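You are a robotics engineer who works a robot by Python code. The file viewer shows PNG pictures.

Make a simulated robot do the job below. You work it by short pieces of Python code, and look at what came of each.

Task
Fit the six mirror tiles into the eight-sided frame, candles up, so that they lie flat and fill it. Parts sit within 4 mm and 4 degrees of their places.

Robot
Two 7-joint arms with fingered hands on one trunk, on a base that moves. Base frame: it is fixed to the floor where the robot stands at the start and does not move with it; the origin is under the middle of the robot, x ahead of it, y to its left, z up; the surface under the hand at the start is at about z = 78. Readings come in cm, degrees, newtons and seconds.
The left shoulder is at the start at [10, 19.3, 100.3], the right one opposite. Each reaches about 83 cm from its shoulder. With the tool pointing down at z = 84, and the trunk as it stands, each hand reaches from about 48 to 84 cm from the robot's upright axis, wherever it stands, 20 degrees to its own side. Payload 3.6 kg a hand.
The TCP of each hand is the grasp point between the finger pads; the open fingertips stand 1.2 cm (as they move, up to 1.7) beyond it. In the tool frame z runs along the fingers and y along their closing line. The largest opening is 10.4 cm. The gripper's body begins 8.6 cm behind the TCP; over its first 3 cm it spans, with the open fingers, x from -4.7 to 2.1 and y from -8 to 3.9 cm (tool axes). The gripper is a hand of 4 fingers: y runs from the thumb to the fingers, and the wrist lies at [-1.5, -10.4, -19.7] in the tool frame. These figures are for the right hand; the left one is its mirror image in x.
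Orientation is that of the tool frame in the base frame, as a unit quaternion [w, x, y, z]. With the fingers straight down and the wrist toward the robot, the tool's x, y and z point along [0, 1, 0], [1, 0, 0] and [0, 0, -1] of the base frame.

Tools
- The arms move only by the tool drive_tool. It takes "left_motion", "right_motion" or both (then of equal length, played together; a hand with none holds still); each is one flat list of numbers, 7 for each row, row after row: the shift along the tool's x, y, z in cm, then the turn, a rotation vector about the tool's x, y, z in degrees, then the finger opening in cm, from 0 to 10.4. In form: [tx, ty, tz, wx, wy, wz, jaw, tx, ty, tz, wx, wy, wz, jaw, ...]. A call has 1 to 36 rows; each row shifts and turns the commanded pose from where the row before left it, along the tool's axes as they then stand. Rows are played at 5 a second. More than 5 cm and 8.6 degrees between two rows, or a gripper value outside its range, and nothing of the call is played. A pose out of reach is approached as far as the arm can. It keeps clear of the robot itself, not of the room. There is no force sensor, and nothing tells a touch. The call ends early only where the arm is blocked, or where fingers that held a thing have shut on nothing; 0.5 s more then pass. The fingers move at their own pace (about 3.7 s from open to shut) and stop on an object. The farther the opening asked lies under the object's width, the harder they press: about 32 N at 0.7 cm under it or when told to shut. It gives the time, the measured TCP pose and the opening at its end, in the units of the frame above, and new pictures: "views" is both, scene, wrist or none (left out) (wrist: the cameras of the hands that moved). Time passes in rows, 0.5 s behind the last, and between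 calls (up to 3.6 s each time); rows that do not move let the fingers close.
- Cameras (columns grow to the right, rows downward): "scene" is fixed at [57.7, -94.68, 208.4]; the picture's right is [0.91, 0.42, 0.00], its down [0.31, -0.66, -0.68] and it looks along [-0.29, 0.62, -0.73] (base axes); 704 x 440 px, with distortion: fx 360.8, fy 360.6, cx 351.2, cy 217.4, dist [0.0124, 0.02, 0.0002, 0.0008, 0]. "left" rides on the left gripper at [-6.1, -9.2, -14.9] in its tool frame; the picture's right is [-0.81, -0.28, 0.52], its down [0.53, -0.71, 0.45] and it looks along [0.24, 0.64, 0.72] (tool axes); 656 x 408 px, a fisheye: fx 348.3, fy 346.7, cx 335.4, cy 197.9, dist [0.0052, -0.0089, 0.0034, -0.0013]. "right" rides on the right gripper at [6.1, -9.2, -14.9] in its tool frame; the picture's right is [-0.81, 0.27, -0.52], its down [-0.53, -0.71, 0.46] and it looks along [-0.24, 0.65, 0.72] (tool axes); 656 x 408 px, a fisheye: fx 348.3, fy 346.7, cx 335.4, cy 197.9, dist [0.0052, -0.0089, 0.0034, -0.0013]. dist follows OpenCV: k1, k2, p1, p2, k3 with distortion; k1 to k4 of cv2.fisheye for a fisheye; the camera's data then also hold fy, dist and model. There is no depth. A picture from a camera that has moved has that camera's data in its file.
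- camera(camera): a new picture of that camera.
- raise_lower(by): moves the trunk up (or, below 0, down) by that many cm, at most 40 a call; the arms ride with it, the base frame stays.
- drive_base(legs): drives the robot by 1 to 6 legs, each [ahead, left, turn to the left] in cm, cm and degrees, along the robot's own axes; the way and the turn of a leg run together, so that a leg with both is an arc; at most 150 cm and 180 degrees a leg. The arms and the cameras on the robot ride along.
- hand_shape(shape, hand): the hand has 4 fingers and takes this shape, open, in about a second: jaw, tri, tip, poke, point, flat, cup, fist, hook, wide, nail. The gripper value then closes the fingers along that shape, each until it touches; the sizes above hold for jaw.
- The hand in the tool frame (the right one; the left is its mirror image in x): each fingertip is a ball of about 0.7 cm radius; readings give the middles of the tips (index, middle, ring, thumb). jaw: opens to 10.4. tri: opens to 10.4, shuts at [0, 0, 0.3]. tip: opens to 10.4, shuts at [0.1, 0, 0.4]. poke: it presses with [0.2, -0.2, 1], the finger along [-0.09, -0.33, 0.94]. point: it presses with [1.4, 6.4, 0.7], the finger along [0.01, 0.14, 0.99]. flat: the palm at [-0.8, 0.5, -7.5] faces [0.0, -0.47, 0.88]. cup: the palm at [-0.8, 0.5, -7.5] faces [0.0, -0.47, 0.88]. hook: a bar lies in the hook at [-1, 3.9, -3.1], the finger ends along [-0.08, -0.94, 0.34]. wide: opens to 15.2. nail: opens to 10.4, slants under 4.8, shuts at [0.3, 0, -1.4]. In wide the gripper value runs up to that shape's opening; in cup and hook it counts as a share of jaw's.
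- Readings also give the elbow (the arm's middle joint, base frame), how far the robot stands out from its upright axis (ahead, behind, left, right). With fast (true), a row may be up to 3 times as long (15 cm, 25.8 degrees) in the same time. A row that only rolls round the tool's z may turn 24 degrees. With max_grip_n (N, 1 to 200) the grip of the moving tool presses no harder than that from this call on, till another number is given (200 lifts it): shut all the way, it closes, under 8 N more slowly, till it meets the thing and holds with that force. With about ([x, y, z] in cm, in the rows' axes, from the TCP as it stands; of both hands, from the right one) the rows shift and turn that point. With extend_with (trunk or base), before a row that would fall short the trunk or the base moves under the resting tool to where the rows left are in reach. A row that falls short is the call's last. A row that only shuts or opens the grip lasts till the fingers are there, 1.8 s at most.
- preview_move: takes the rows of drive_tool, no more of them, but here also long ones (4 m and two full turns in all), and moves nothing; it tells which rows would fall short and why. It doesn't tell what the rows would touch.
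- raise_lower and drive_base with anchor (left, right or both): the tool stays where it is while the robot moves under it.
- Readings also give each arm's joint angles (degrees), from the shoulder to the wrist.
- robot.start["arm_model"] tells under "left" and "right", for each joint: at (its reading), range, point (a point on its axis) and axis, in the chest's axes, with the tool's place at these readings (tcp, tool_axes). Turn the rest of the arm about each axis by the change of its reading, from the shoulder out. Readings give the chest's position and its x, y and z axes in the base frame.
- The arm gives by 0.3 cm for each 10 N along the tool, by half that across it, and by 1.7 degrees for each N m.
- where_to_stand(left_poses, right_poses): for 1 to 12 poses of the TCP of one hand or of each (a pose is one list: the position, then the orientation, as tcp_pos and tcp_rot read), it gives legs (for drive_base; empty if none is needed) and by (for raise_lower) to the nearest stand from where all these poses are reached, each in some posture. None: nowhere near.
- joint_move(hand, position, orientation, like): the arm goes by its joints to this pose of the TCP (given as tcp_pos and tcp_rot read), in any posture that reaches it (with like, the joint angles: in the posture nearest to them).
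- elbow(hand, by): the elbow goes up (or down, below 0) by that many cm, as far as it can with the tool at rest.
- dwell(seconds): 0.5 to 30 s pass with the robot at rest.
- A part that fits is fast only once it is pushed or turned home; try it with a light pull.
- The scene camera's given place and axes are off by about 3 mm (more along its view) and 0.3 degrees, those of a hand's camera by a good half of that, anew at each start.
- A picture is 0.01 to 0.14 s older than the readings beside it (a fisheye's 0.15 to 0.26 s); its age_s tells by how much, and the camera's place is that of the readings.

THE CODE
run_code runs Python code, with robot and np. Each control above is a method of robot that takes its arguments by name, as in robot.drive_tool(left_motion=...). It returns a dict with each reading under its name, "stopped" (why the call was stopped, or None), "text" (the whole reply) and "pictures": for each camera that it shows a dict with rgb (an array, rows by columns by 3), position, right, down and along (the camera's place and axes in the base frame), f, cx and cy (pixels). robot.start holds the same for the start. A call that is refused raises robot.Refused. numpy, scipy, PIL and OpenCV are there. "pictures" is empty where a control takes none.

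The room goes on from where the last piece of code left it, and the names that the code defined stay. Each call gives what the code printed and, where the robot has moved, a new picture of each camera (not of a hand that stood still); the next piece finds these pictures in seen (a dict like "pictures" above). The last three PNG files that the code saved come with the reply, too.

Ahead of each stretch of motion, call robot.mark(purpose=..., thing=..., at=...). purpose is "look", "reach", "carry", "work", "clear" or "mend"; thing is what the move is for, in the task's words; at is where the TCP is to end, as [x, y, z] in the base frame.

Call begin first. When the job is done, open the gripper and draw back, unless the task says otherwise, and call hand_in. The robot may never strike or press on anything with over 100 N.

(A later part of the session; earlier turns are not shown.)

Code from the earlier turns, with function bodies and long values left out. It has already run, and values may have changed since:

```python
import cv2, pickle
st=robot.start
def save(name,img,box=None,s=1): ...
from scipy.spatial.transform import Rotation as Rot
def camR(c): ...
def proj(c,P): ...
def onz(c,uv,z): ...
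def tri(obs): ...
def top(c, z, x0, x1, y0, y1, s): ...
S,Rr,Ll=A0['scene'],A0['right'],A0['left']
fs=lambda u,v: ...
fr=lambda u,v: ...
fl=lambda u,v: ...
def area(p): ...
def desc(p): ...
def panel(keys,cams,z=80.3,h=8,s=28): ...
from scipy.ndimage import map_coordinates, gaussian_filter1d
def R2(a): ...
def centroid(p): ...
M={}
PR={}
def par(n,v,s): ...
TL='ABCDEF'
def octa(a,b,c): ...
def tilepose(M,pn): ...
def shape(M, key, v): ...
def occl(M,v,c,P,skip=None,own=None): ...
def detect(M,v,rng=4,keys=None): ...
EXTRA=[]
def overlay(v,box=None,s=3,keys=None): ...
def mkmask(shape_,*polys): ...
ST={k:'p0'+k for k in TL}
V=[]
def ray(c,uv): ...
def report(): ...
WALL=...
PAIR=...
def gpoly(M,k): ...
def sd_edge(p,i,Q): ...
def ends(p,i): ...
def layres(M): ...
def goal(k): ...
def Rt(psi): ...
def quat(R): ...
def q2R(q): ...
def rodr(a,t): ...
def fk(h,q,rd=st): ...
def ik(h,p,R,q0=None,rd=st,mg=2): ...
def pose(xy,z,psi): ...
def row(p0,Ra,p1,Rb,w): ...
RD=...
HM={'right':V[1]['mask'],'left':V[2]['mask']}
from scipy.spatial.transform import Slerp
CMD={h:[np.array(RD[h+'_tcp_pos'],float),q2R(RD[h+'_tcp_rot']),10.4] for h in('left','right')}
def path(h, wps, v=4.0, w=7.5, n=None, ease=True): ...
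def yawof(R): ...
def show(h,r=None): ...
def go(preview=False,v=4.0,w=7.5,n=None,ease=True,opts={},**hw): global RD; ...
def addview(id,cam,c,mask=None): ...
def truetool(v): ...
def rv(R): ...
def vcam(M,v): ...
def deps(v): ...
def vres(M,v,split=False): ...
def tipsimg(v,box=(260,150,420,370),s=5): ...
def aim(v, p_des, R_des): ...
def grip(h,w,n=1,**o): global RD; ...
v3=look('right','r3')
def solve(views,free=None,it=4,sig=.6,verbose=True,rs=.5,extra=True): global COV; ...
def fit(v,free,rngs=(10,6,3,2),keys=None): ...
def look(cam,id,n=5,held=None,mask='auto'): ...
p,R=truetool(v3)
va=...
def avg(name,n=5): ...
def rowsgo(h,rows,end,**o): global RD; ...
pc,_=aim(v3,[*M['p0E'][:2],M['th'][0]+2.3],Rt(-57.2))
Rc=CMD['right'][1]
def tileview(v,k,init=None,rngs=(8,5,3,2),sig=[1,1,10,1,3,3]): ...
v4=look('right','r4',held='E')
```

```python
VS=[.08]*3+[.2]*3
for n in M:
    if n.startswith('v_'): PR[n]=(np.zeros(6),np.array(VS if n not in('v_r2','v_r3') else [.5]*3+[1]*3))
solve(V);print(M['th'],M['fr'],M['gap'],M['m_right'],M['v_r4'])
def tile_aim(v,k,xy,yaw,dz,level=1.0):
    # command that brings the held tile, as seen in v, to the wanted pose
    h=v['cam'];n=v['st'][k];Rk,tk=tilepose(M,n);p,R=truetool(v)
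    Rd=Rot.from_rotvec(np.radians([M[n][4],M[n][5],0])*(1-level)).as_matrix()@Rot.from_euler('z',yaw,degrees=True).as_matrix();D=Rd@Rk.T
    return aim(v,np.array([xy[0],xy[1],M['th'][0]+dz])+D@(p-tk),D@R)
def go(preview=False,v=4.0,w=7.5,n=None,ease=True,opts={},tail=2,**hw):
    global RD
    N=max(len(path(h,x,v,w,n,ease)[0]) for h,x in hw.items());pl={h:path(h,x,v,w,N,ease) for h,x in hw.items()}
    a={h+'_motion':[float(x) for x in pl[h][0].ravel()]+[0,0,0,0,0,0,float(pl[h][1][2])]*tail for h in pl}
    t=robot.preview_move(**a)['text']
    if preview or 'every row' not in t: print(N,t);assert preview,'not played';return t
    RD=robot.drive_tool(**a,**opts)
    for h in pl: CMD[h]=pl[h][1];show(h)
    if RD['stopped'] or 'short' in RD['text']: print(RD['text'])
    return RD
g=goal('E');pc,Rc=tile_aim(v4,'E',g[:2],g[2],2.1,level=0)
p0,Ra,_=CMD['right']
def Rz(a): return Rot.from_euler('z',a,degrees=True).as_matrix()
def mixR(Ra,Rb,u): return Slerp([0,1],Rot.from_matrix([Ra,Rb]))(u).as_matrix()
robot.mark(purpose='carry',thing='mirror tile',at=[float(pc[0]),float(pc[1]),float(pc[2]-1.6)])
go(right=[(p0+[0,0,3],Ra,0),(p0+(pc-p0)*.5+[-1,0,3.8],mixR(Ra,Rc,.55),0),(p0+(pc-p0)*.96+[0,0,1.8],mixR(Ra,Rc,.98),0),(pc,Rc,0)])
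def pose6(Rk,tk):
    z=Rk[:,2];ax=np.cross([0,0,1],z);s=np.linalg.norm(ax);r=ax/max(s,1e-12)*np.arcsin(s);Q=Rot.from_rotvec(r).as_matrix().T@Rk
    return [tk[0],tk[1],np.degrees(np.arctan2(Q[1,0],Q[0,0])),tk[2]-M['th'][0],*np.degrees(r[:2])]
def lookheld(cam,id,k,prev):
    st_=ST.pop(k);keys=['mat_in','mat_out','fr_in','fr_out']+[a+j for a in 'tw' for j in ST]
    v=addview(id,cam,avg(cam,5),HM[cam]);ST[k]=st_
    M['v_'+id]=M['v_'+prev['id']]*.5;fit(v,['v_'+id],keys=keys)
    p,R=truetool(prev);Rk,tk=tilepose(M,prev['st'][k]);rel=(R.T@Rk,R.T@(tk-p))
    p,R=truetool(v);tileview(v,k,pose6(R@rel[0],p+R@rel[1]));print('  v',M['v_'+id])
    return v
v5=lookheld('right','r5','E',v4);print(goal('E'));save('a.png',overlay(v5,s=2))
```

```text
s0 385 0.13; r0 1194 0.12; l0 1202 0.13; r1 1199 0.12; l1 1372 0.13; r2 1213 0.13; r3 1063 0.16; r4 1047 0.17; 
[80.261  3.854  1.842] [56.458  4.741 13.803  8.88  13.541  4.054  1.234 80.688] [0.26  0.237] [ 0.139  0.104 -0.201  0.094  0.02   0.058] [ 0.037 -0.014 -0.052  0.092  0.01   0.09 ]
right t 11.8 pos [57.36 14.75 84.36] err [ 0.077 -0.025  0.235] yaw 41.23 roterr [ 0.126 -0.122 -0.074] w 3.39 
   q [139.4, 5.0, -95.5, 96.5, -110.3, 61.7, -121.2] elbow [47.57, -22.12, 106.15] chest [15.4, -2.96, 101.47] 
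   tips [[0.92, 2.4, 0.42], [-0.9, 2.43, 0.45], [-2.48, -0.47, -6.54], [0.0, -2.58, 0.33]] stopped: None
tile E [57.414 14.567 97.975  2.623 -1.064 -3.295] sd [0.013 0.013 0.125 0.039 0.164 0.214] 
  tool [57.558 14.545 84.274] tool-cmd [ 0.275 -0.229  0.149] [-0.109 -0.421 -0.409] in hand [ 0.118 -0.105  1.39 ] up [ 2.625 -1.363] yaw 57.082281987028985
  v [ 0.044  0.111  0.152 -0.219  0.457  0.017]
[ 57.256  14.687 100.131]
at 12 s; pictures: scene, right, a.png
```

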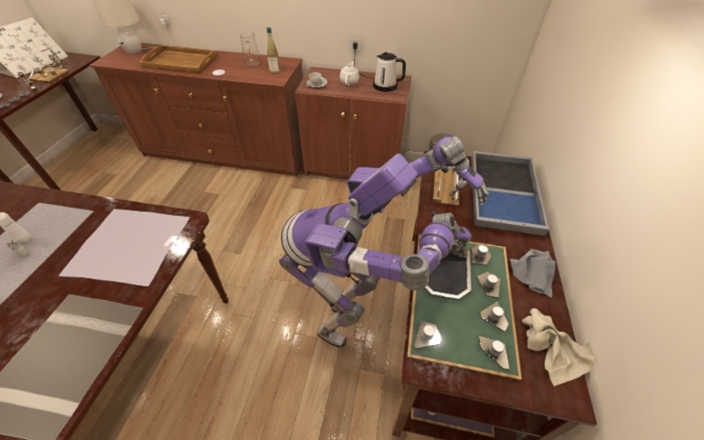

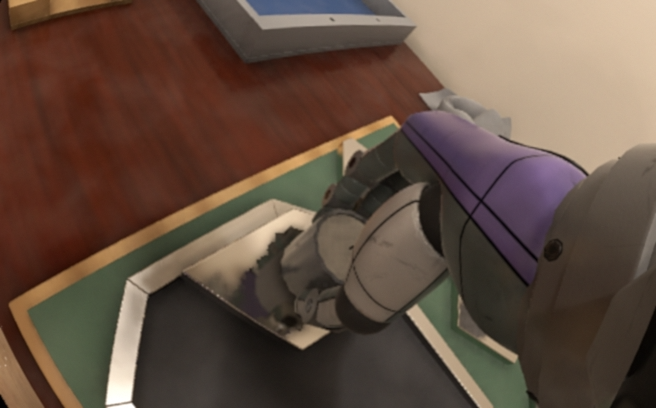

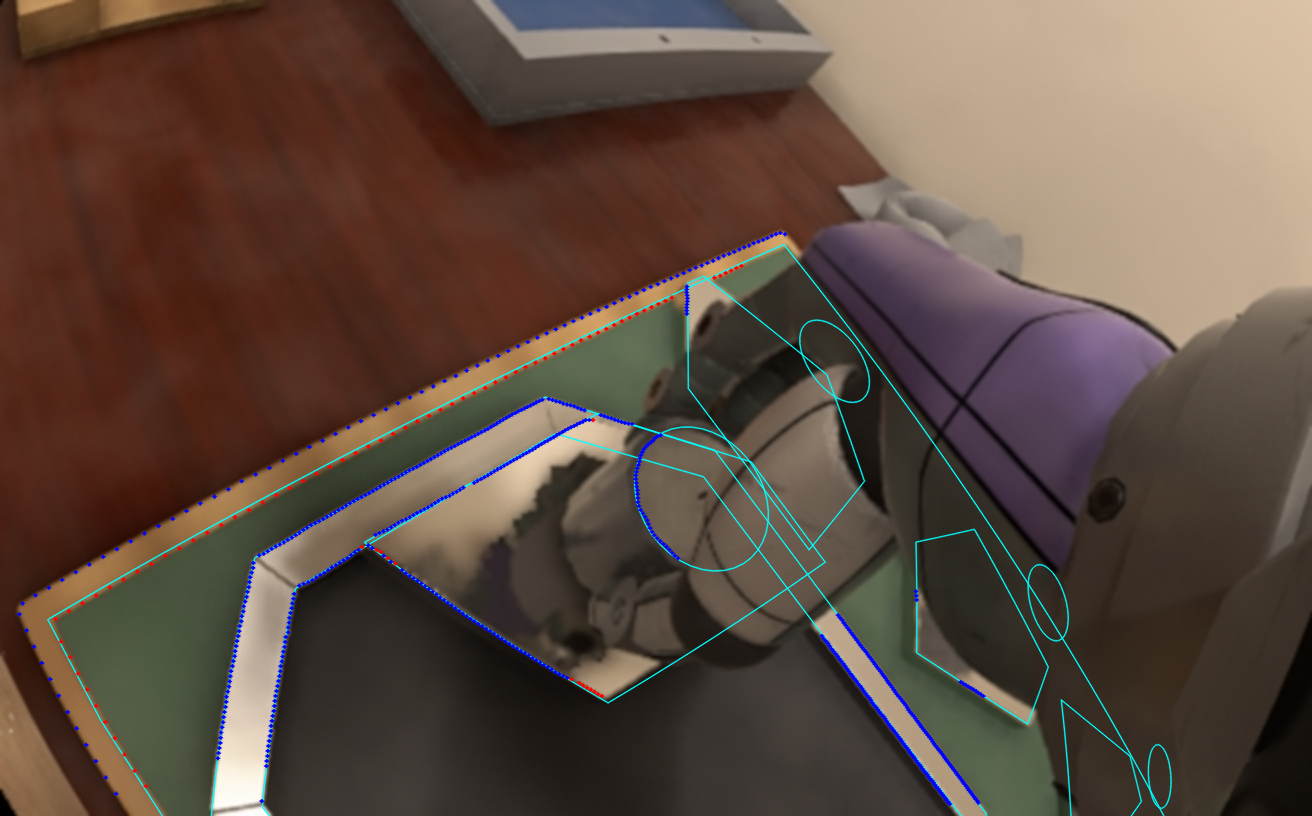

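```python
par('bev',[.05,.1,.05,.1],.1)
def _vres(M,v,split=False):
    c=vcam(M,v);Rc=np.array([c['right'],c['down'],c['along']]);out={}
    for key,o in v['obs'].items():
        R,t,p=shape(M,key,v);d=o['d']@Rc@R;C=(c['position']-t)@R
        q=(C+d*(-C[2]/d[:,2])[:,None])[:,:2];tn=o['face']/abs(d[:,2])
        if key[0]=='w': r=np.linalg.norm(q,axis=1)-p+M['bev'][2]*np.clip(tn,0,None)
        else:
            e=np.roll(p,-1,0)-p;n=np.c_[e[:,1],-e[:,0]];n/=np.linalg.norm(n,axis=1,keepdims=True)
            r=((q-p[o['i']])*n[o['i']]).sum(1)
            if key[0] in 'tf':
                ph=np.pi/4+np.arctan(tn)/2;r=r-o['sg']*M['bev'][int(key[0]=='f')]*(-1+np.sin(ph)+(1-np.cos(ph))*tn)
            elif key=='mat_in': r=r-M['bev'][3]*np.clip(tn,0,None)
        out[key]=r*o['sc']-o['sg']*M['b_'+v['cam']][0]
    if split: return out
    return np.concatenate(list(out.values())) if out else np.zeros(0)
gp=[(310,215),(326,182),(356,145),(410,105),(656,100),(656,408),(520,408),(515,350),(485,335),(457,295),(445,275),(410,308),(380,336),(345,334),(335,328),(318,329),(300,325),(294,300),(310,288),(338,286),(350,250),(362,225),(345,208)]
GM={'right':mkmask(Rr['rgb'].shape,gp),'left':mkmask(Rr['rgb'].shape,[(671-u if u<656 else 0,v_) for u,v_ in gp])}
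HM['left']=np.ascontiguousarray(np.roll(HM['right'][:,::-1],16,1));HM['left'][100:,:16]=1
def relof(v,k): p,R=truetool(v);Rk,tk=tilepose(M,v['st'][k]);return R.T@Rk,R.T@(tk-p)
v4['mask']=v5['mask']=GM['right']
M['pr4E'][3:]=0;PR['pr4E']=(M['pr4E'].copy(),np.array([1,1,5,.01,.05,.05]))
detect(M,v4,2);rel=relof(v4,'E');p,R=truetool(v5);par('pr5E',pose6(R@rel[0],p+R@rel[1]),[.3,.3,2,.3,1,1])
detect(M,v5,3);solve(V,it=5)
print(M['bev'],M['gap'],M['th'],M['fr'],M['mat'],M['b_right'],M['v_r5'],M['m_right'])
rel=relof(v4,'E');p,R=truetool(v5);ini_=pose6(R@rel[0],p+R@rel[1]);print('rigid',np.array(ini_))
tileview(v5,'E',ini_,rngs=(3,2),sig=[.1,.1,1,.03,.5,.5]);print(goal('E'))
save('a.png',np.vstack([overlay(v4,(160,190,400,360),4),overlay(v5,(160,190,400,360),4)]))
save('b.png',np.clip((v5['c']['rgb']/255)**.6*300,0,255),(90,180,400,408),4)
```

```text
s0 385 0.11; r0 1194 0.11; l0 1202 0.11; r1 1199 0.10; l1 1372 0.11; r2 1213 0.11; r3 1063 0.11; r4 1078 0.11; r5 765 0.12; 
[0.126 0.176 0.089 0.226] [0.162 0.188] [80.258  3.798  1.841] [56.319  4.756 13.892  8.843 13.517  4.031  1.344 80.713] [65.989 -5.177 13.939 19.399 29.357  0.91  78.962] [0.067] [ 0.063  0.037  0.03  -0.174 -0.007  0.071] [ 0.179  0.173 -0.221  0.035 -0.024  0.008]
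rigid [57.365 14.599 99.452  2.274 -0.111 -0.455]
tile E [57.325 14.677 98.7    2.23  -0.469  0.049] sd [0.011 0.008 0.098 0.021 0.126 0.204] 
  tool [57.396 14.645 84.339] tool-cmd [ 0.113 -0.129  0.214] [ 0.061 -0.025 -0.214] in hand [ 0.069 -0.041  1.85 ] up [0.373 0.59 ] yaw 57.61494458888047
[ 57.114  14.737 100.098]
at 12 s; pictures: a.png, b.png
```

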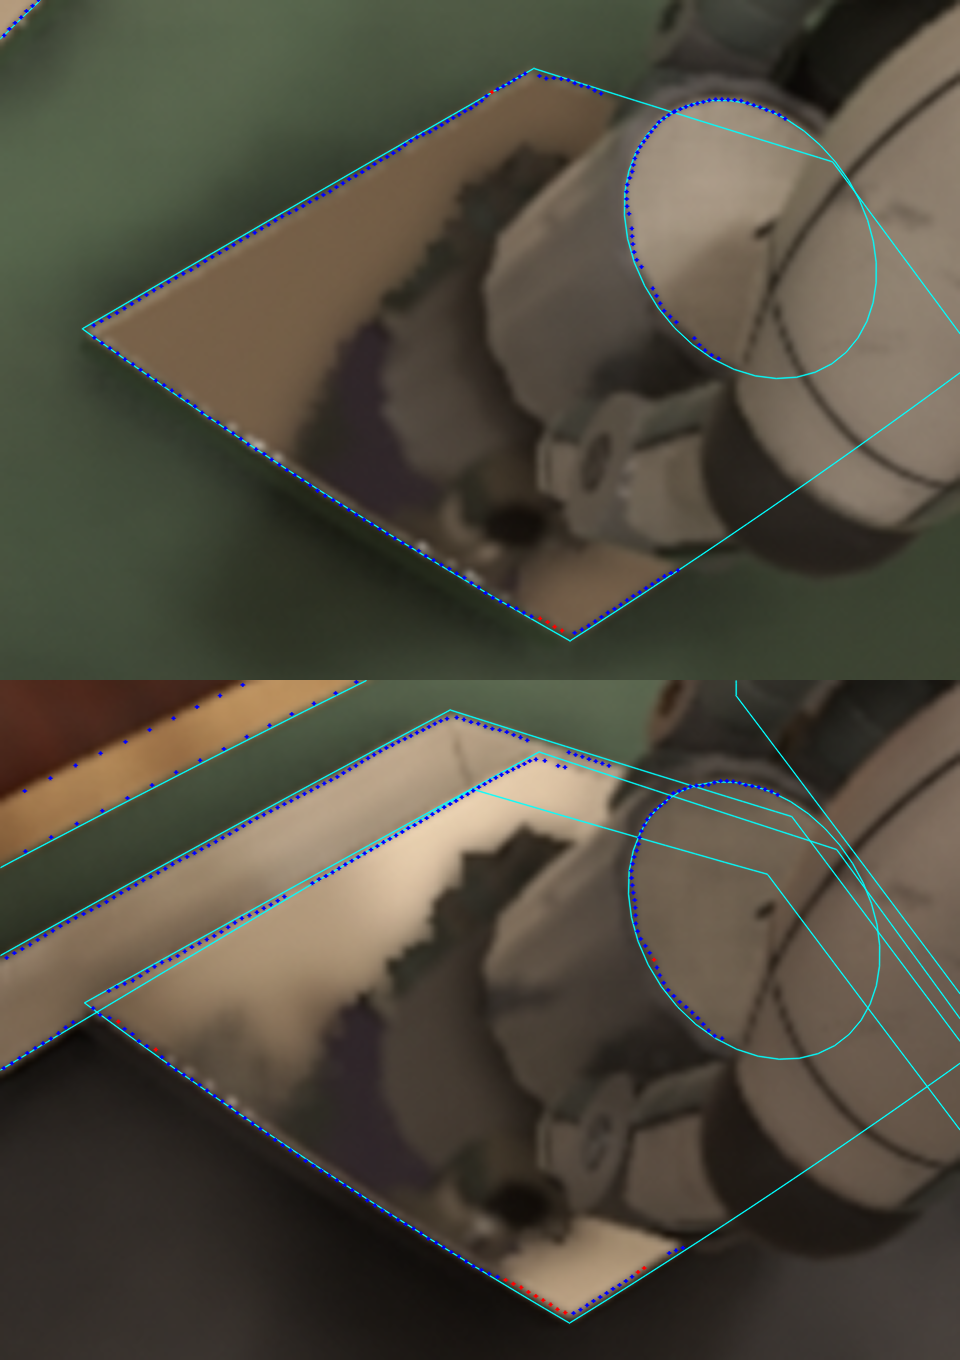

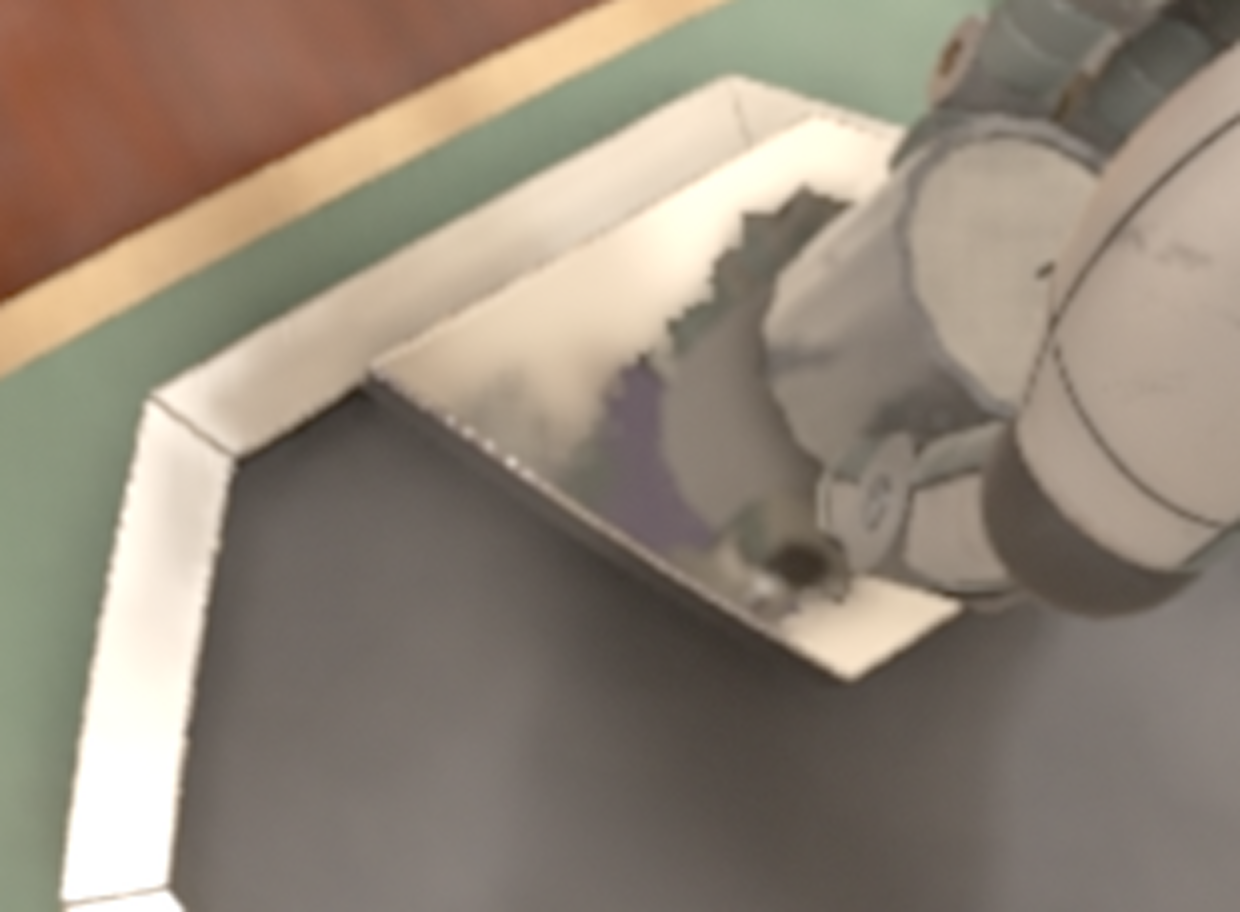

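```python
def wallprof(v,key,i,u0=.15,u1=.85,depths=np.arange(0,2.01,.1)):
    c=vcam(M,v);R,t,p=shape(M,key,v);Q=np.linspace(p[i]+(p[(i+1)%len(p)]-p[i])*u0,p[i]+(p[(i+1)%len(p)]-p[i])*u1,60)@R[:,:2].T+t
    g=v['c']['rgb'].mean(2);out=[]
    for d in depths: uv=proj(c,Q-[0,0,d]);out.append(map_coordinates(g,[uv[:,1],uv[:,0]],order=1).mean())
    return np.round(out).astype(int)
Vd={v['id']:v for v in V}
print(np.arange(21))
for id,i,u in [('l0',5,(.15,.85)),('l1',5,(.15,.85)),('l0',6,(.15,.85)),('r0',7,(.15,.85)),('r0',0,(.1,.6)),('r5',1,(.8,.95))]: print(id,i,wallprof(Vd[id],'fr_in',i,*u))
for id,key,i in [('r3','tC',0),('r4','tC',0),('r4','tD',0),('r4','tE',0),('r5','tE',0),('r0','tB',2)]: print(id,key,wallprof(Vd[id],key,i))
```

```text
[ 0  1  2  3  4  5  6  7  8  9 10 11 12 13 14 15 16 17 18 19 20]
l0 5 [131 118 102  86  70  57  49  45  45  48  51  54  56  58  59  59  60  60  61  61  61]
l1 5 [141 128 112  95  79  65  56  52  51  53  56  58  60  62  63  63  64  64  64  64  65]
l0 6 [149 133 115  94  74  59  48  44  44  47  51  53  56  57  58  59  59  60  60  61  62]
r0 7 [168 144 117  90  65  48  39  38  43  48  53  56  59  60  60  61  61  61  61  61  61]
r0 0 [165 139 107  75  50  38  37  42  48  55  59  62  63  64  64  64  64  64  65  65  65]
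r5 1 [69 61 52 43 34 27 21 18 15 15 15 16 18 19 20 21 21 22 22 22 23]
r3 tC [135 108  83  68  64  63  63  62  62  61  62  62  64  65  66  67  68  68  69  71  72]
r4 tC [136 110  83  68  64  64  63  62  62  61  61  62  64  65  66  67  68  69  71  72  74]
r4 tD [127 106  74  56  52  52  51  51  51  55  60  65  67  68  68  70  71  73  75  76  78]
r4 tE [68 54 45 40 39 39 39 39 38 37 36 36 36 36 37 38 38 39 40 40 41]
r5 tE [56 42 32 26 25 25 25 25 25 24 22 22 21 22 22 22 23 23 23 24 24]
r0 tB [100  91  81  70  61  55  52  53  56  60  65  70  73  76  78  79  80  80  80  81  81]
at 12 s; pictures: none, as the robot has not moved
```

```python
def fvec(a,b): return R2(M['fr'][2])@np.array([a,b])
def clear(k,pose,others=()):
    # gaps of tile k at pose (x,y,yaw) to the walls and to placed tiles
    f=M['fr'];F=octa(*f[3:6])@R2(f[2]).T+f[:2];P=M['s'+k].reshape(-1,2)@R2(pose[2]).T+pose[:2];out={}
    for kk,i,j in WALL:
        if kk==k: out['w%d'%j]=-sd_edge(F,j,ends(P,i))
    for a,i,b,j in PAIR:
        if b==k: a,i,b,j=b,j,a,i
        if a==k and b in others:
            q=others[b] if isinstance(others,dict) else M[ST[b]];out[b]=sd_edge(M['s'+b].reshape(-1,2)@R2(q[2]).T+q[:2],j,ends(P,i))
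    return out
def pcl(d): print('  '.join('%s %.2f %.2f'%(k,*x) for k,x in d.items()))
g=goal('E');xy=g[:2]+fvec(-.04,-.04)
p1,Rc=tile_aim(v5,'E',xy,g[2]-.2,1.8,level=.5);p2,_=tile_aim(v5,'E',xy,g[2]-.2,.85,level=.5)
go(right=[(p1,Rc,0),(p2,Rc,0)],v=.45)
def lookheld(cam,id,k,prev,sig=[.1,.1,1,.03,.5,.5]):
    st_=ST.pop(k);keys=['mat_in','mat_out','fr_in','fr_out']+[a+j for a in 'tw' for j in ST]
    v=addview(id,cam,avg(cam,5),GM[cam]);ST[k]=st_
    M['v_'+id]=M['v_'+prev['id']]*.5;fit(v,['v_'+id],keys=keys)
    rel=relof(prev,k)
    p,R=truetool(v);tileview(v,k,pose6(R@rel[0],p+R@rel[1]),rngs=(3,2),sig=sig);print('  v',M['v_'+id])
    return v
v6=lookheld('right','r6','E',v5);print(g);pcl(clear('E',M['pr6E']));save('a.png',overlay(v6,(90,180,400,408),4))
```

```text
right t 13.0 pos [57.18 14.75 82.77] err [ 0.138 -0.031  0.025] yaw 42.35 roterr [-0.063 -0.002 -0.143] w 3.38 
   q [138.0, 5.3, -96.5, 97.2, -112.0, 60.5, -121.2] elbow [47.76, -22.02, 105.26] chest [15.41, -2.95, 101.47] 
   tips [[0.82, 2.42, 0.42], [-0.86, 2.34, 0.38], [-2.5, -0.35, -6.51], [0.06, -2.6, 0.27]] stopped: None
tile E [57.147 14.627 97.947  0.676 -0.022 -0.119] sd [0.01  0.008 0.11  0.017 0.116 0.161] 
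  tool [57.055 14.767 82.697] tool-cmd [ 0.012 -0.014 -0.047] [-0.084 -0.175 -0.156] in hand [-0.166 -0.04   1.763] up [0.103 0.355] yaw 55.6053079622629
  v [-0.193  0.055 -0.028  0.05   0.16  -0.048]
[ 57.114  14.737 100.098]
w7 0.32 0.16  w0 0.39 0.18  w1 0.34 0.04
at 13 s; pictures: scene, right, a.png
```

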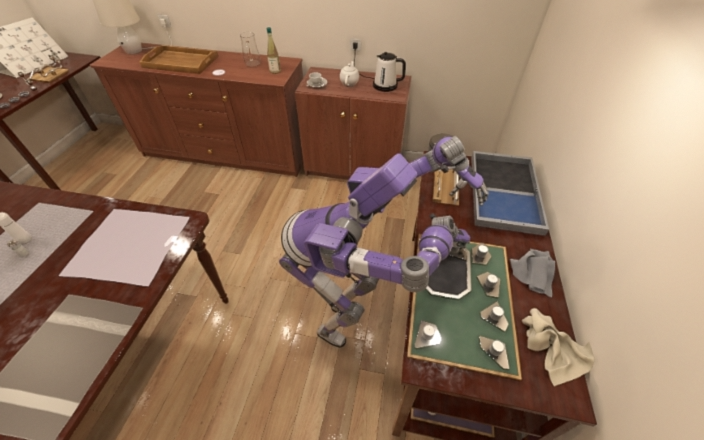

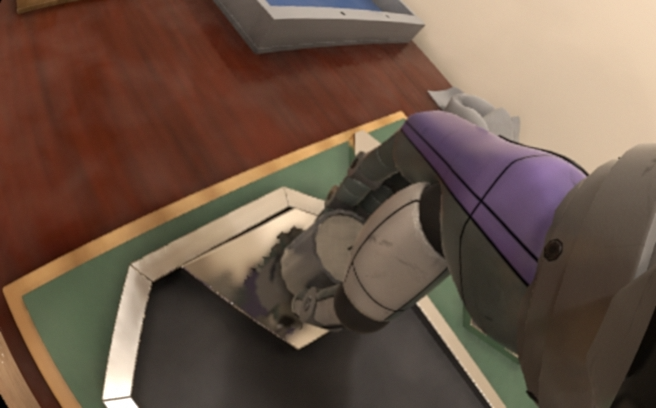

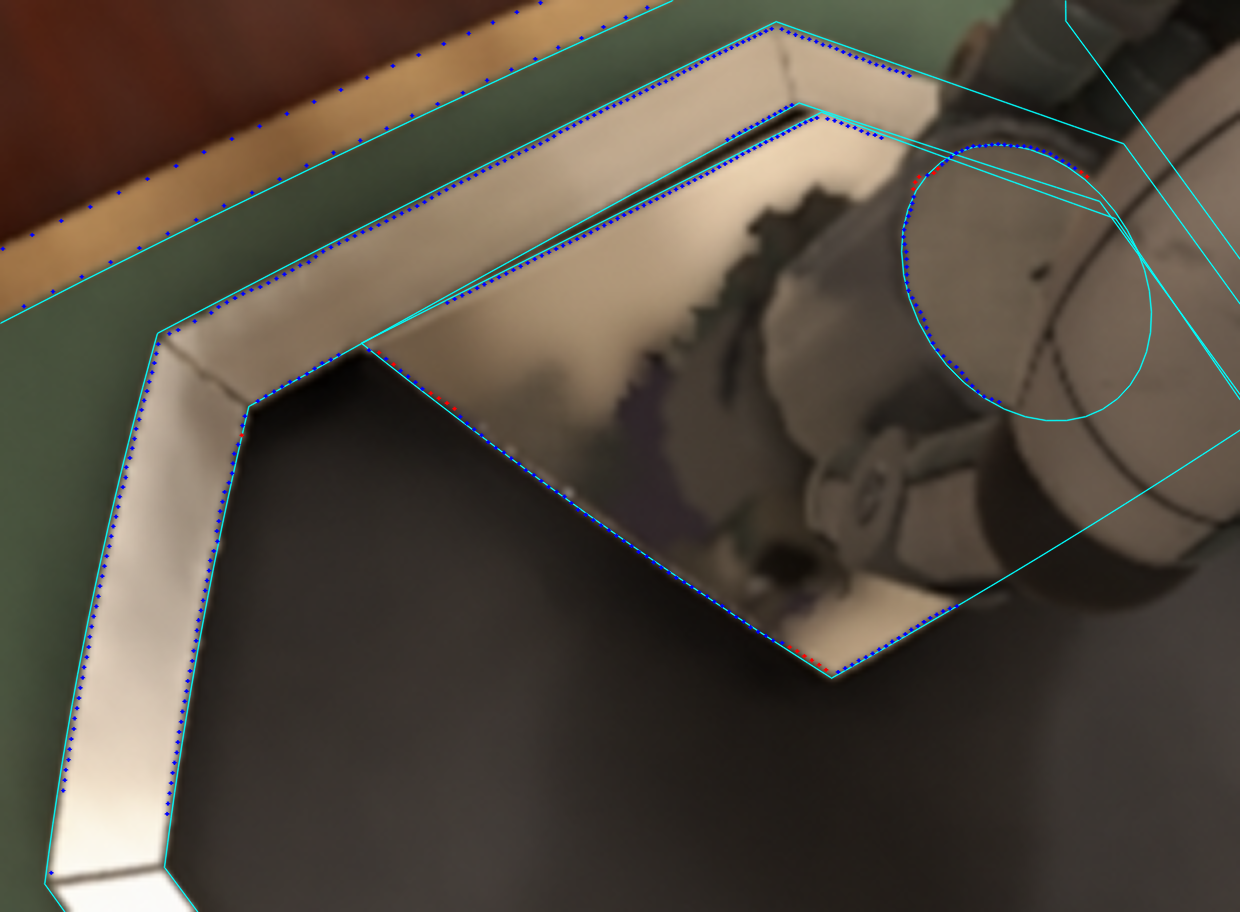

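```python
v7=lookheld('right','r7','E',v6,sig=[.2,.2,2,.2,.5,.5])
cl=avg('left');save('a.png',cl['rgb'],(340,150,656,408),4)
def cr(v,box=(270,130,420,350),s=4): return cv2.resize(np.clip((v['c']['rgb'][box[1]:box[3],box[0]:box[2]]/255)**.6*300,0,255),None,fx=s,fy=s,interpolation=cv2.INTER_CUBIC)
ims=[cr(x) for x in (v5,v6,v7)]
for im in ims: im[::80]=[0,255,255];im[:,::80]=[0,255,255]
save('b.png',np.hstack(ims))
```

```text
tile E [57.134 14.609 97.802  0.73  -0.038 -0.336] sd [0.01  0.009 0.113 0.021 0.118 0.17 ] 
  tool [57.054 14.763 82.705] tool-cmd [ 0.011 -0.018 -0.039] [-0.067 -0.172 -0.162] in hand [-0.168 -0.057  1.717] up [0.276 0.214] yaw 55.46550082257029
  v [-0.186  0.059 -0.036  0.059  0.157 -0.033]
at 13 s; pictures: a.png, b.png
```

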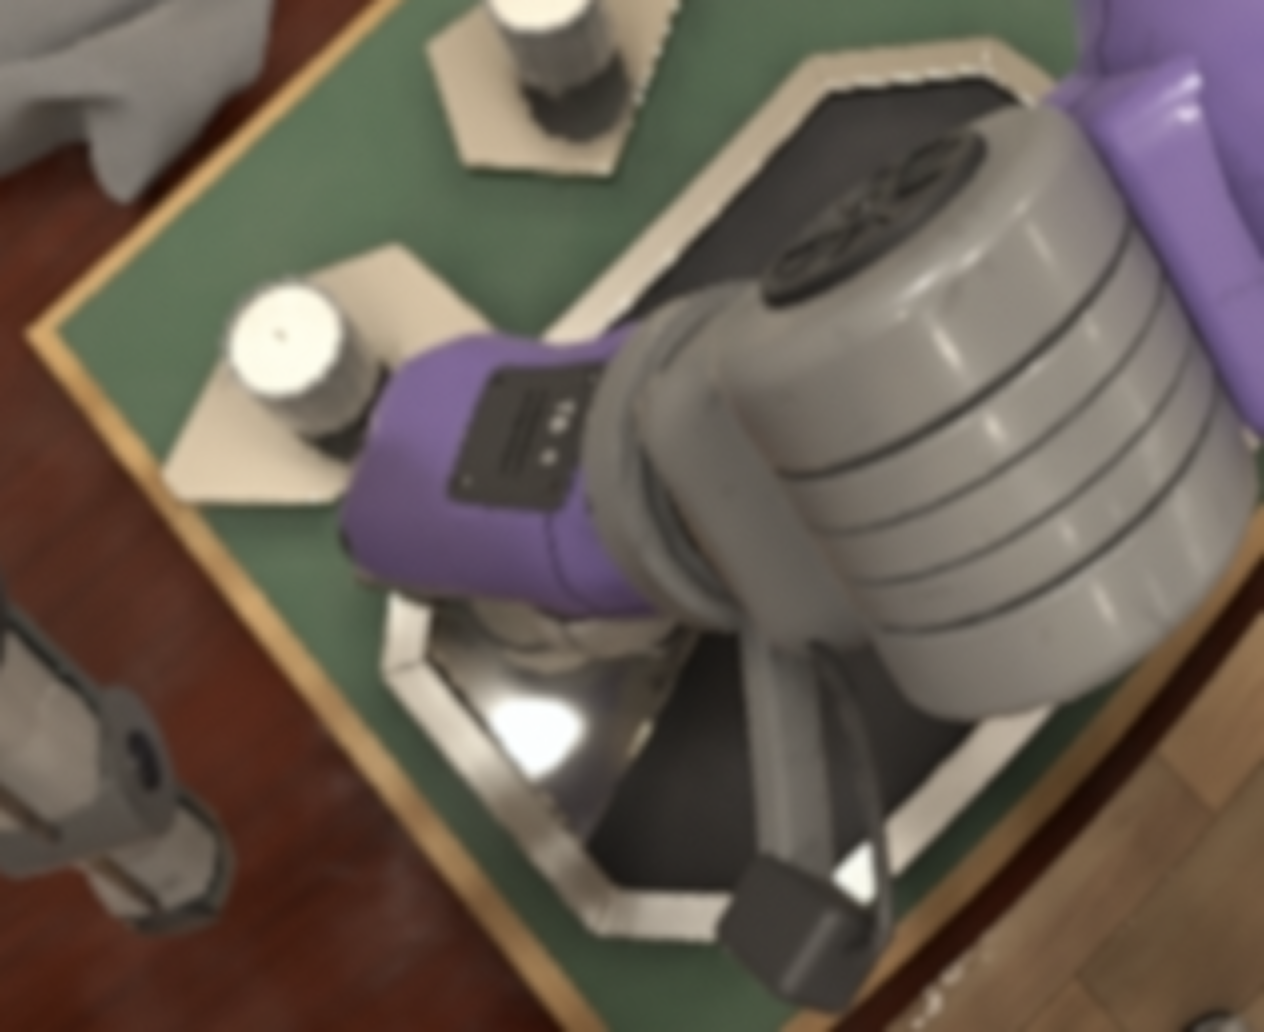

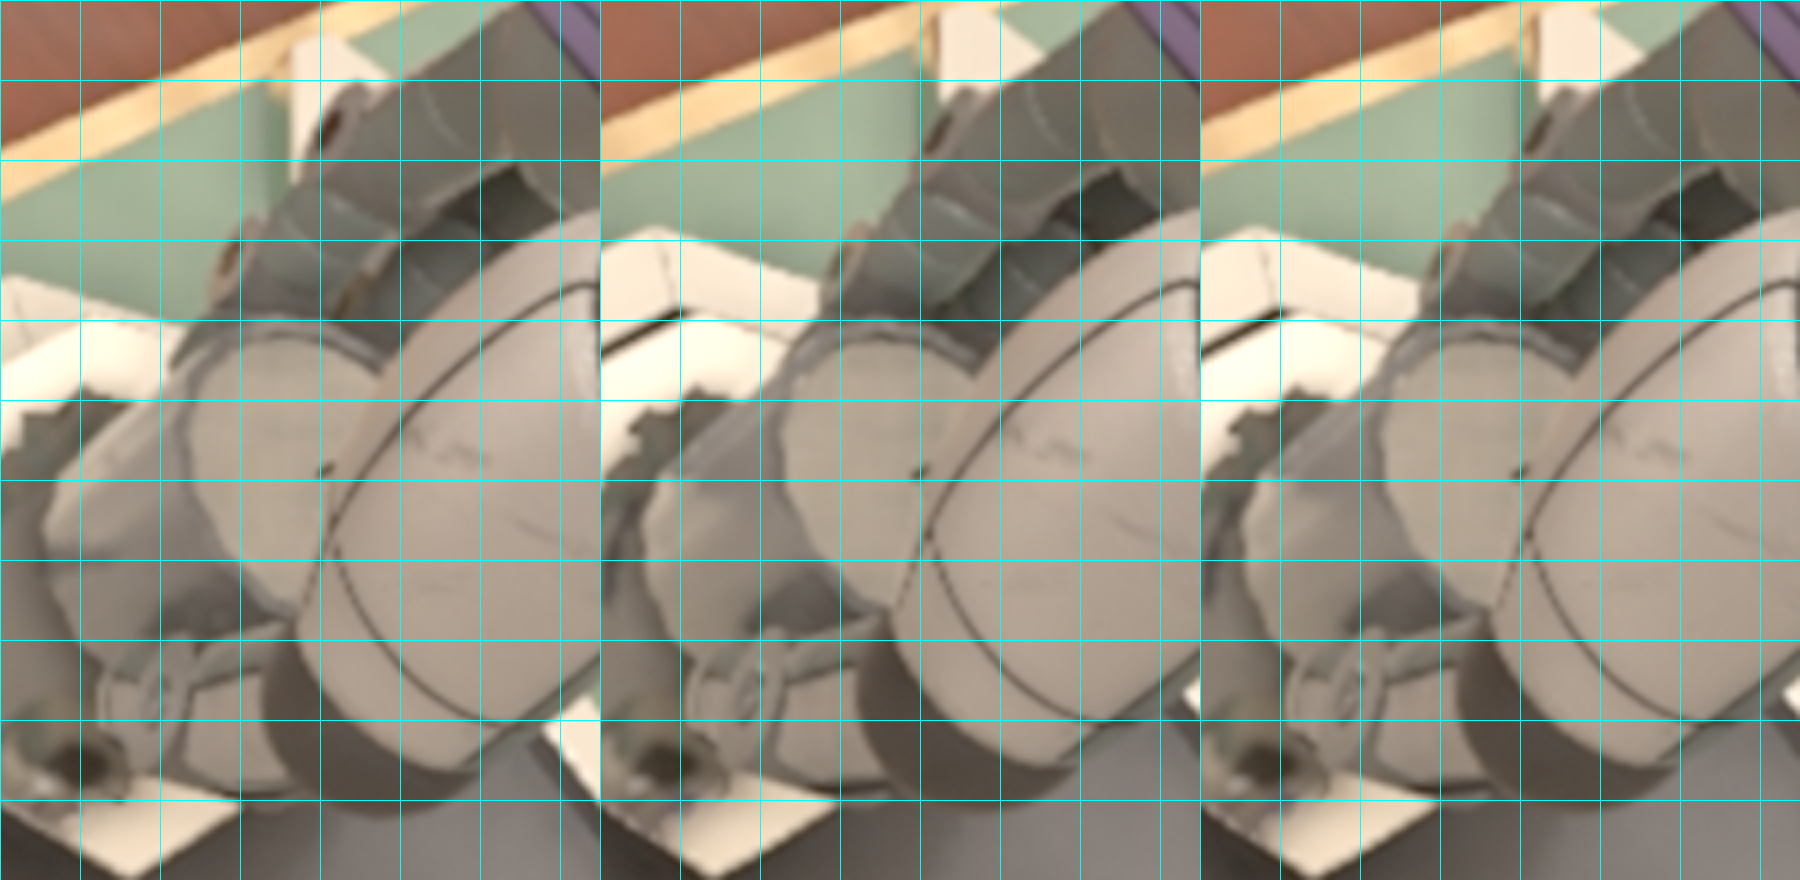

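```python
MOUNT={}
for h in('left','right'):
    c=st['pictures'][h];Rc_=camR(c);MOUNT[h]=(Rc_@q2R(st[h+'_tcp_rot']),Rc_@(np.array(st[h+'_tcp_pos'])-c['position']))
    print(h,-MOUNT[h][0].T@MOUNT[h][1])
def truetool(v):
    h=v['cam'];c1=vcam(M,v);c0=vcam(M,dict(v,id='none'));D=camR(c1).T@camR(c0);Rn=camR(v['c']).T
    return c1['position']+D@(v['c']['position']+Rn@MOUNT[h][1]-c0['position']),D@Rn@MOUNT[h][0]
for x in (v4,v5,v6,v7):
    rel=relof(x,'E');p,R=truetool(x);print(x['id'],p,yawof(R),rel[1],M[x['st']['E']],'reading in pic',x['c']['position']+camR(x['c']).T@MOUNT['right'][1],x['rd']['right_tcp_pos'])
print(CMD['right'][0],yawof(CMD['right'][1]))
```

```text
left [ -6.045  -9.318 -14.888]
right [  6.1   -9.04 -14.98]
r4 [ 66.853 -16.6    81.988] -57.74516021690343 [-0.115  0.114  1.723] [ 66.828 -16.751   0.663   0.005   0.002  -0.021] reading in pic [ 66.827 -16.576  81.945] [66.84, -16.78, 82.02]
r5 [57.157 14.741 84.192] 41.1959437063225 [-0.164  0.079  1.703] [57.325 14.677 98.7    2.23  -0.469  0.049] reading in pic [57.121 14.845 84.213] [57.36, 14.75, 84.36]
r6 [56.971 14.632 82.794] 42.28805073516645 [-0.124  0.114  1.86 ] [57.147 14.627 97.947  0.676 -0.022 -0.119] reading in pic [57.096 14.615 82.867] [57.18, 14.75, 82.77]
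r7 [56.97  14.627 82.802] 42.28282507046371 [-0.126  0.097  1.814] [57.134 14.609 97.802  0.73  -0.038 -0.336] reading in pic [57.096 14.615 82.867] [57.18, 14.75, 82.77]
[57.042 14.781 82.745] 42.49673422577341
at 13 s; pictures: none, as the robot has not moved
```

```python
for h,sx in(('left',-1),('right',1)):
    Rm=np.array([[-.811,.274*sx,-.5165*sx],[-.5315*sx,-.714,.4556],[-.244*sx,.644,.725]]);u,_,vt=np.linalg.svd(Rm);Rm=u@vt
    print(rv(Rm@MOUNT[h][0].T));MOUNT[h]=(Rm,-Rm@np.array([6.1*sx,-9.2,-14.9]))
V.remove(v7) if False else V.pop()
g=goal('E');xy=g[:2]+fvec(.03,.04);pcl(clear('E',np.r_[xy,g[2]]))
p1,Rc=tile_aim(v6,'E',xy,g[2],.63,level=0);p2,_=tile_aim(v6,'E',xy,g[2],.42,level=0)
go(right=[(p1,Rc,0),(p2,Rc,0)],v=.2,w=1.2,ease=False)
v8=lookheld('right','r8','E',v6,sig=[.15,.15,2,.1,.4,.4]);print(g);pcl(clear('E',M['pr8E']));save('a.png',overlay(v8,(90,180,400,408),4))
```

```text
[0.1   0.024 0.095]
[ 0.043  0.038 -0.068]
w7 0.13 0.13  w0 0.12 0.11  w1 0.12 0.12
right t 14.1 pos [57.04 14.84 82.64] err [ 0.015 -0.096  0.151] yaw 44.82 roterr [-0.061 -0.012  0.173] w 3.35 
   q [137.5, 5.5, -96.5, 96.7, -111.1, 59.1, -124.2] elbow [48.17, -22.29, 105.06] chest [15.4, -2.95, 101.48] 
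   tips [[0.85, 2.29, 0.33], [-0.86, 2.34, 0.38], [-2.5, -0.35, -6.51], [-0.05, -2.63, 0.35]] stopped: None
tile E [ 57.094  14.703 101.245   0.588  -0.178   0.003] sd [0.009 0.008 0.094 0.02  0.11  0.157] 
  tool [57.042 14.882 82.722] tool-cmd [ 0.017 -0.054  0.233] [-0.08  -0.184  0.111] in hand [-0.164 -0.104  1.875] up [0.123 0.554] yaw 56.48451190838365
  v [-0.055  0.118 -0.173  0.048  0.295  0.007]
[ 57.114  14.737 100.098]
w7 0.10 0.19  w0 0.13 0.23  w1 0.16 0.32
at 14 s; pictures: scene, a.png
```

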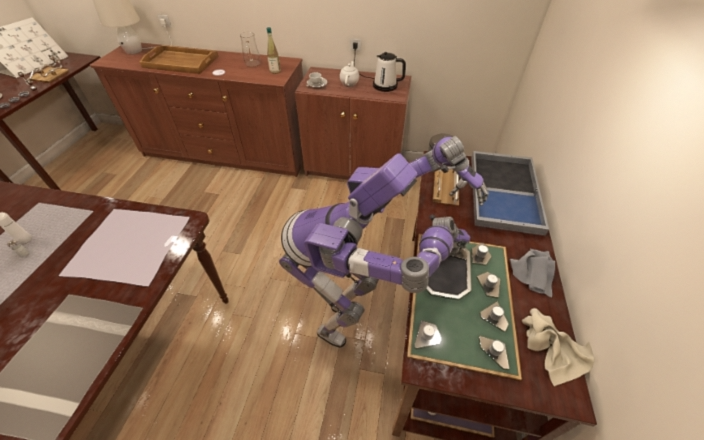

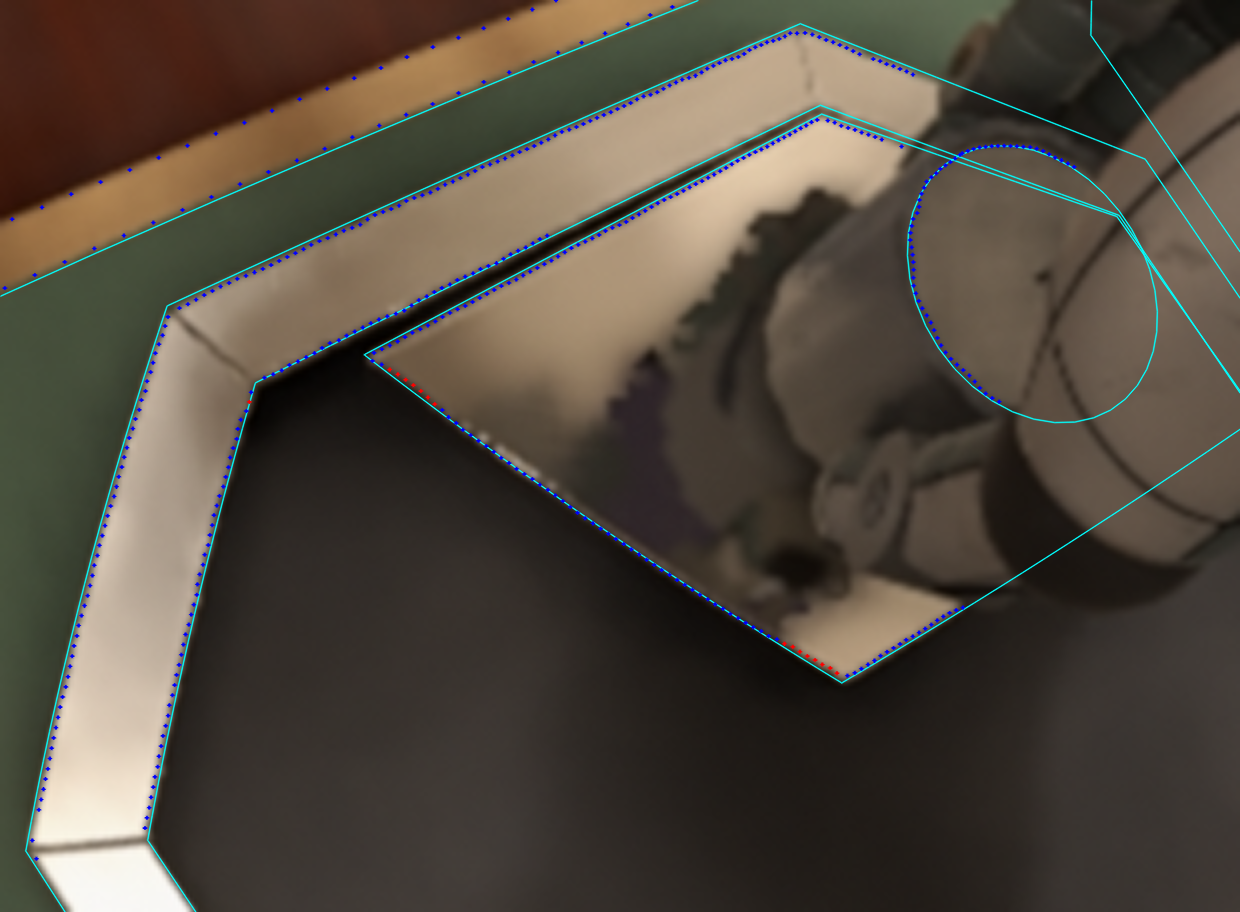

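```python
p2,Rc=tile_aim(v8,'E',xy,g[2]+.15,M['pr8E'][3],level=0)
go(right=[(p2,Rc,0)],v=.2,w=1.2,ease=False)
v9=lookheld('right','r9','E',v8,sig=[.15,.15,2,.1,.4,.4]);print(g);pcl(clear('E',M['pr9E']));save('a.png',overlay(v9,(90,180,400,408),4))
if abs(M['pr9E'][2]-g[2])<.7 and np.linalg.norm(M['pr9E'][:2]-xy)<.09:
    robot.mark(purpose='clear',thing='mirror tile',at=[float(p2[0]),float(p2[1]),89.])
    rowsgo('right',[[0]*6+[5.4]]*2,[p2,Rc,5.4])
    v10=lookheld('right','r10','E',v9,sig=[.15,.15,2,.2,.4,.4]);pcl(clear('E',M['pr10E']));save('b.png',overlay(v10,(90,180,400,408),4))
```

```text
right t 14.8 pos [57.09 14.86 82.64] err [ 0.023 -0.157  0.151] yaw 43.69 roterr [-0.226  0.191  0.042] w 3.35 
   q [137.6, 5.1, -96.5, 96.5, -111.3, 59.7, -123.3] elbow [47.91, -22.37, 105.25] chest [15.4, -2.96, 101.47] 
   tips [[0.85, 2.29, 0.33], [-0.86, 2.34, 0.38], [-2.5, -0.35, -6.51], [-0.05, -2.63, 0.35]] stopped: None
tile E [ 57.148  14.704 100.837   0.562  -0.389   0.157] sd [0.01  0.008 0.092 0.02  0.116 0.158] 
  tool [57.101 14.899 82.691] tool-cmd [ 0.034 -0.118  0.202] [-0.235 -0.005  0.108] in hand [-0.174 -0.108  1.871] up [0.181 0.578] yaw 57.07625118366777
  v [-0.02   0.091 -0.157 -0.091  0.122  0.019]
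[ 57.114  14.737 100.098]
w7 0.08 0.14  w0 0.13 0.19  w1 0.18 0.29
at 15 s; pictures: scene, a.png
```

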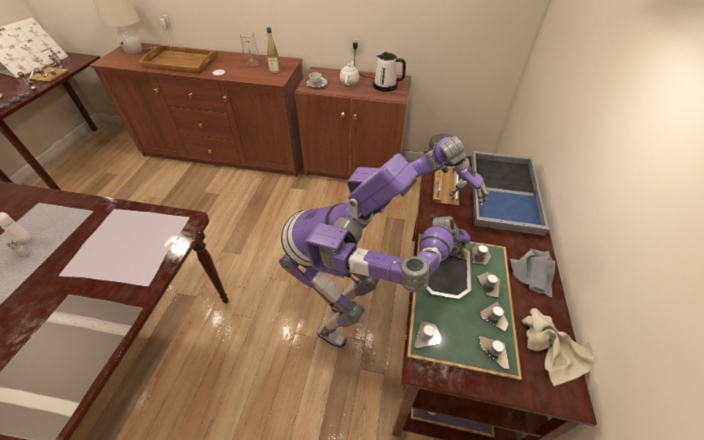

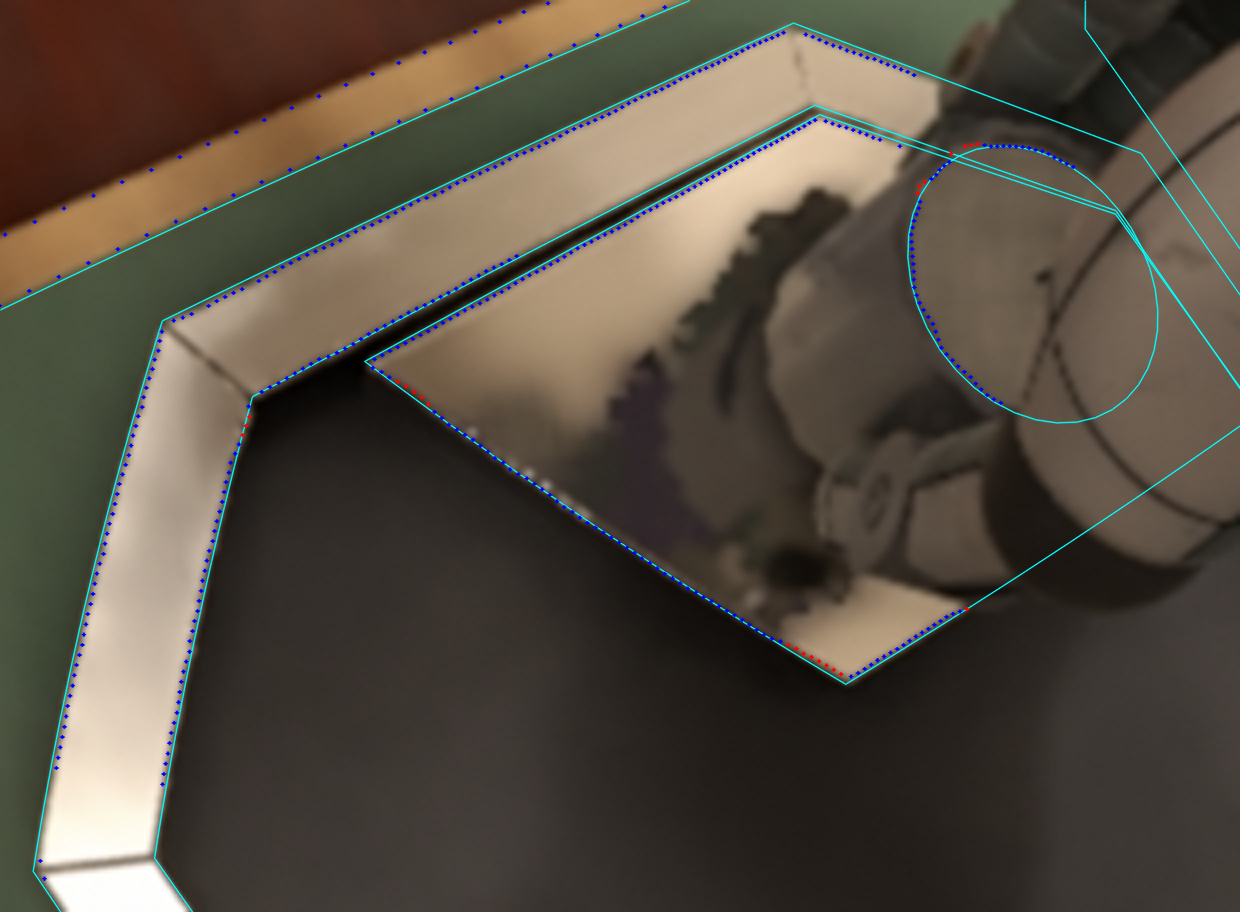

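```python
p2=CMD['right'][0]+[-.02,.05,.14]
go(right=[(p2,Rc,0)],v=.2,w=1.2,ease=False)
v10=lookheld('right','r10','E',v9,sig=[.15,.15,2,.1,.4,.4]);print(g);pcl(clear('E',M['pr10E']));save('a.png',overlay(v10,(90,180,400,408),4))
if abs(M['pr10E'][2]-g[2])<.8 and np.linalg.norm(M['pr10E'][:2]-xy)<.09:
    robot.mark(purpose='clear',thing='mirror tile',at=[float(p2[0]),float(p2[1]),89.])
    rowsgo('right',[[0]*6+[5.4]]*2,[p2,Rc,5.4])
    v11=lookheld('right','r11','E',v10,sig=[.15,.15,2,.2,.4,.4]);pcl(clear('E',M['pr11E']));save('b.png',overlay(v11,(90,180,400,408),4))
```

```text
right t 15.5 pos [57.07 15.   82.62] err [ 0.023 -0.067 -0.009] yaw 43.69 roterr [-0.226  0.191  0.042] w 3.35 
   q [137.7, 5.0, -96.5, 96.5, -111.3, 59.8, -123.1] elbow [47.91, -22.37, 105.25] chest [15.41, -2.95, 101.47] 
   tips [[0.85, 2.29, 0.33], [-0.86, 2.34, 0.38], [-2.5, -0.35, -6.51], [-0.05, -2.63, 0.35]] stopped: None
tile E [ 57.133  14.758 100.845   0.595  -0.314  -0.107] sd [0.01  0.008 0.092 0.02  0.115 0.166] 
  tool [57.071 14.957 82.744] tool-cmd [ 0.024 -0.111  0.114] [-0.246  0.009  0.105] in hand [-0.187 -0.099  1.889] up [0.312 0.317] yaw 57.088161375226576
  v [-0.047  0.117 -0.144 -0.053  0.114 -0.011]
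[ 57.114  14.737 100.098]
w7 0.08 0.14  w0 0.09 0.15  w1 0.13 0.23
right t 17.1 pos [57.07 14.99 82.64] err [ 0.023 -0.077  0.011] yaw 43.69 roterr [-0.121  0.146  0.042] w 5.43 
   q [137.7, 5.1, -96.5, 96.6, -111.4, 59.7, -123.0] elbow [47.91, -22.37, 105.25] chest [15.41, -2.95, 101.47] 
   tips [[0.81, 3.34, 0.42], [-0.84, 3.45, 0.41], [-2.58, -0.71, -5.56], [0.05, -3.59, 0.29]] stopped: None
tile E [ 57.096  14.744 100.975   0.634  -0.474  -0.159] sd [0.01  0.01  0.097 0.022 0.116 0.168] 
  tool [57.067 14.965 82.79 ] tool-cmd [ 0.02  -0.103  0.161] [-0.075 -0.159  0.069] in hand [-0.179 -0.146  1.897] up [0.47 0.63] yaw 57.253232190513664
  v [-0.066  0.132 -0.164  0.063  0.208  0.051]
w7 0.11 0.18  w0 0.11 0.19  w1 0.13 0.25
at 17 s; pictures: scene, right, a.png, b.png
```

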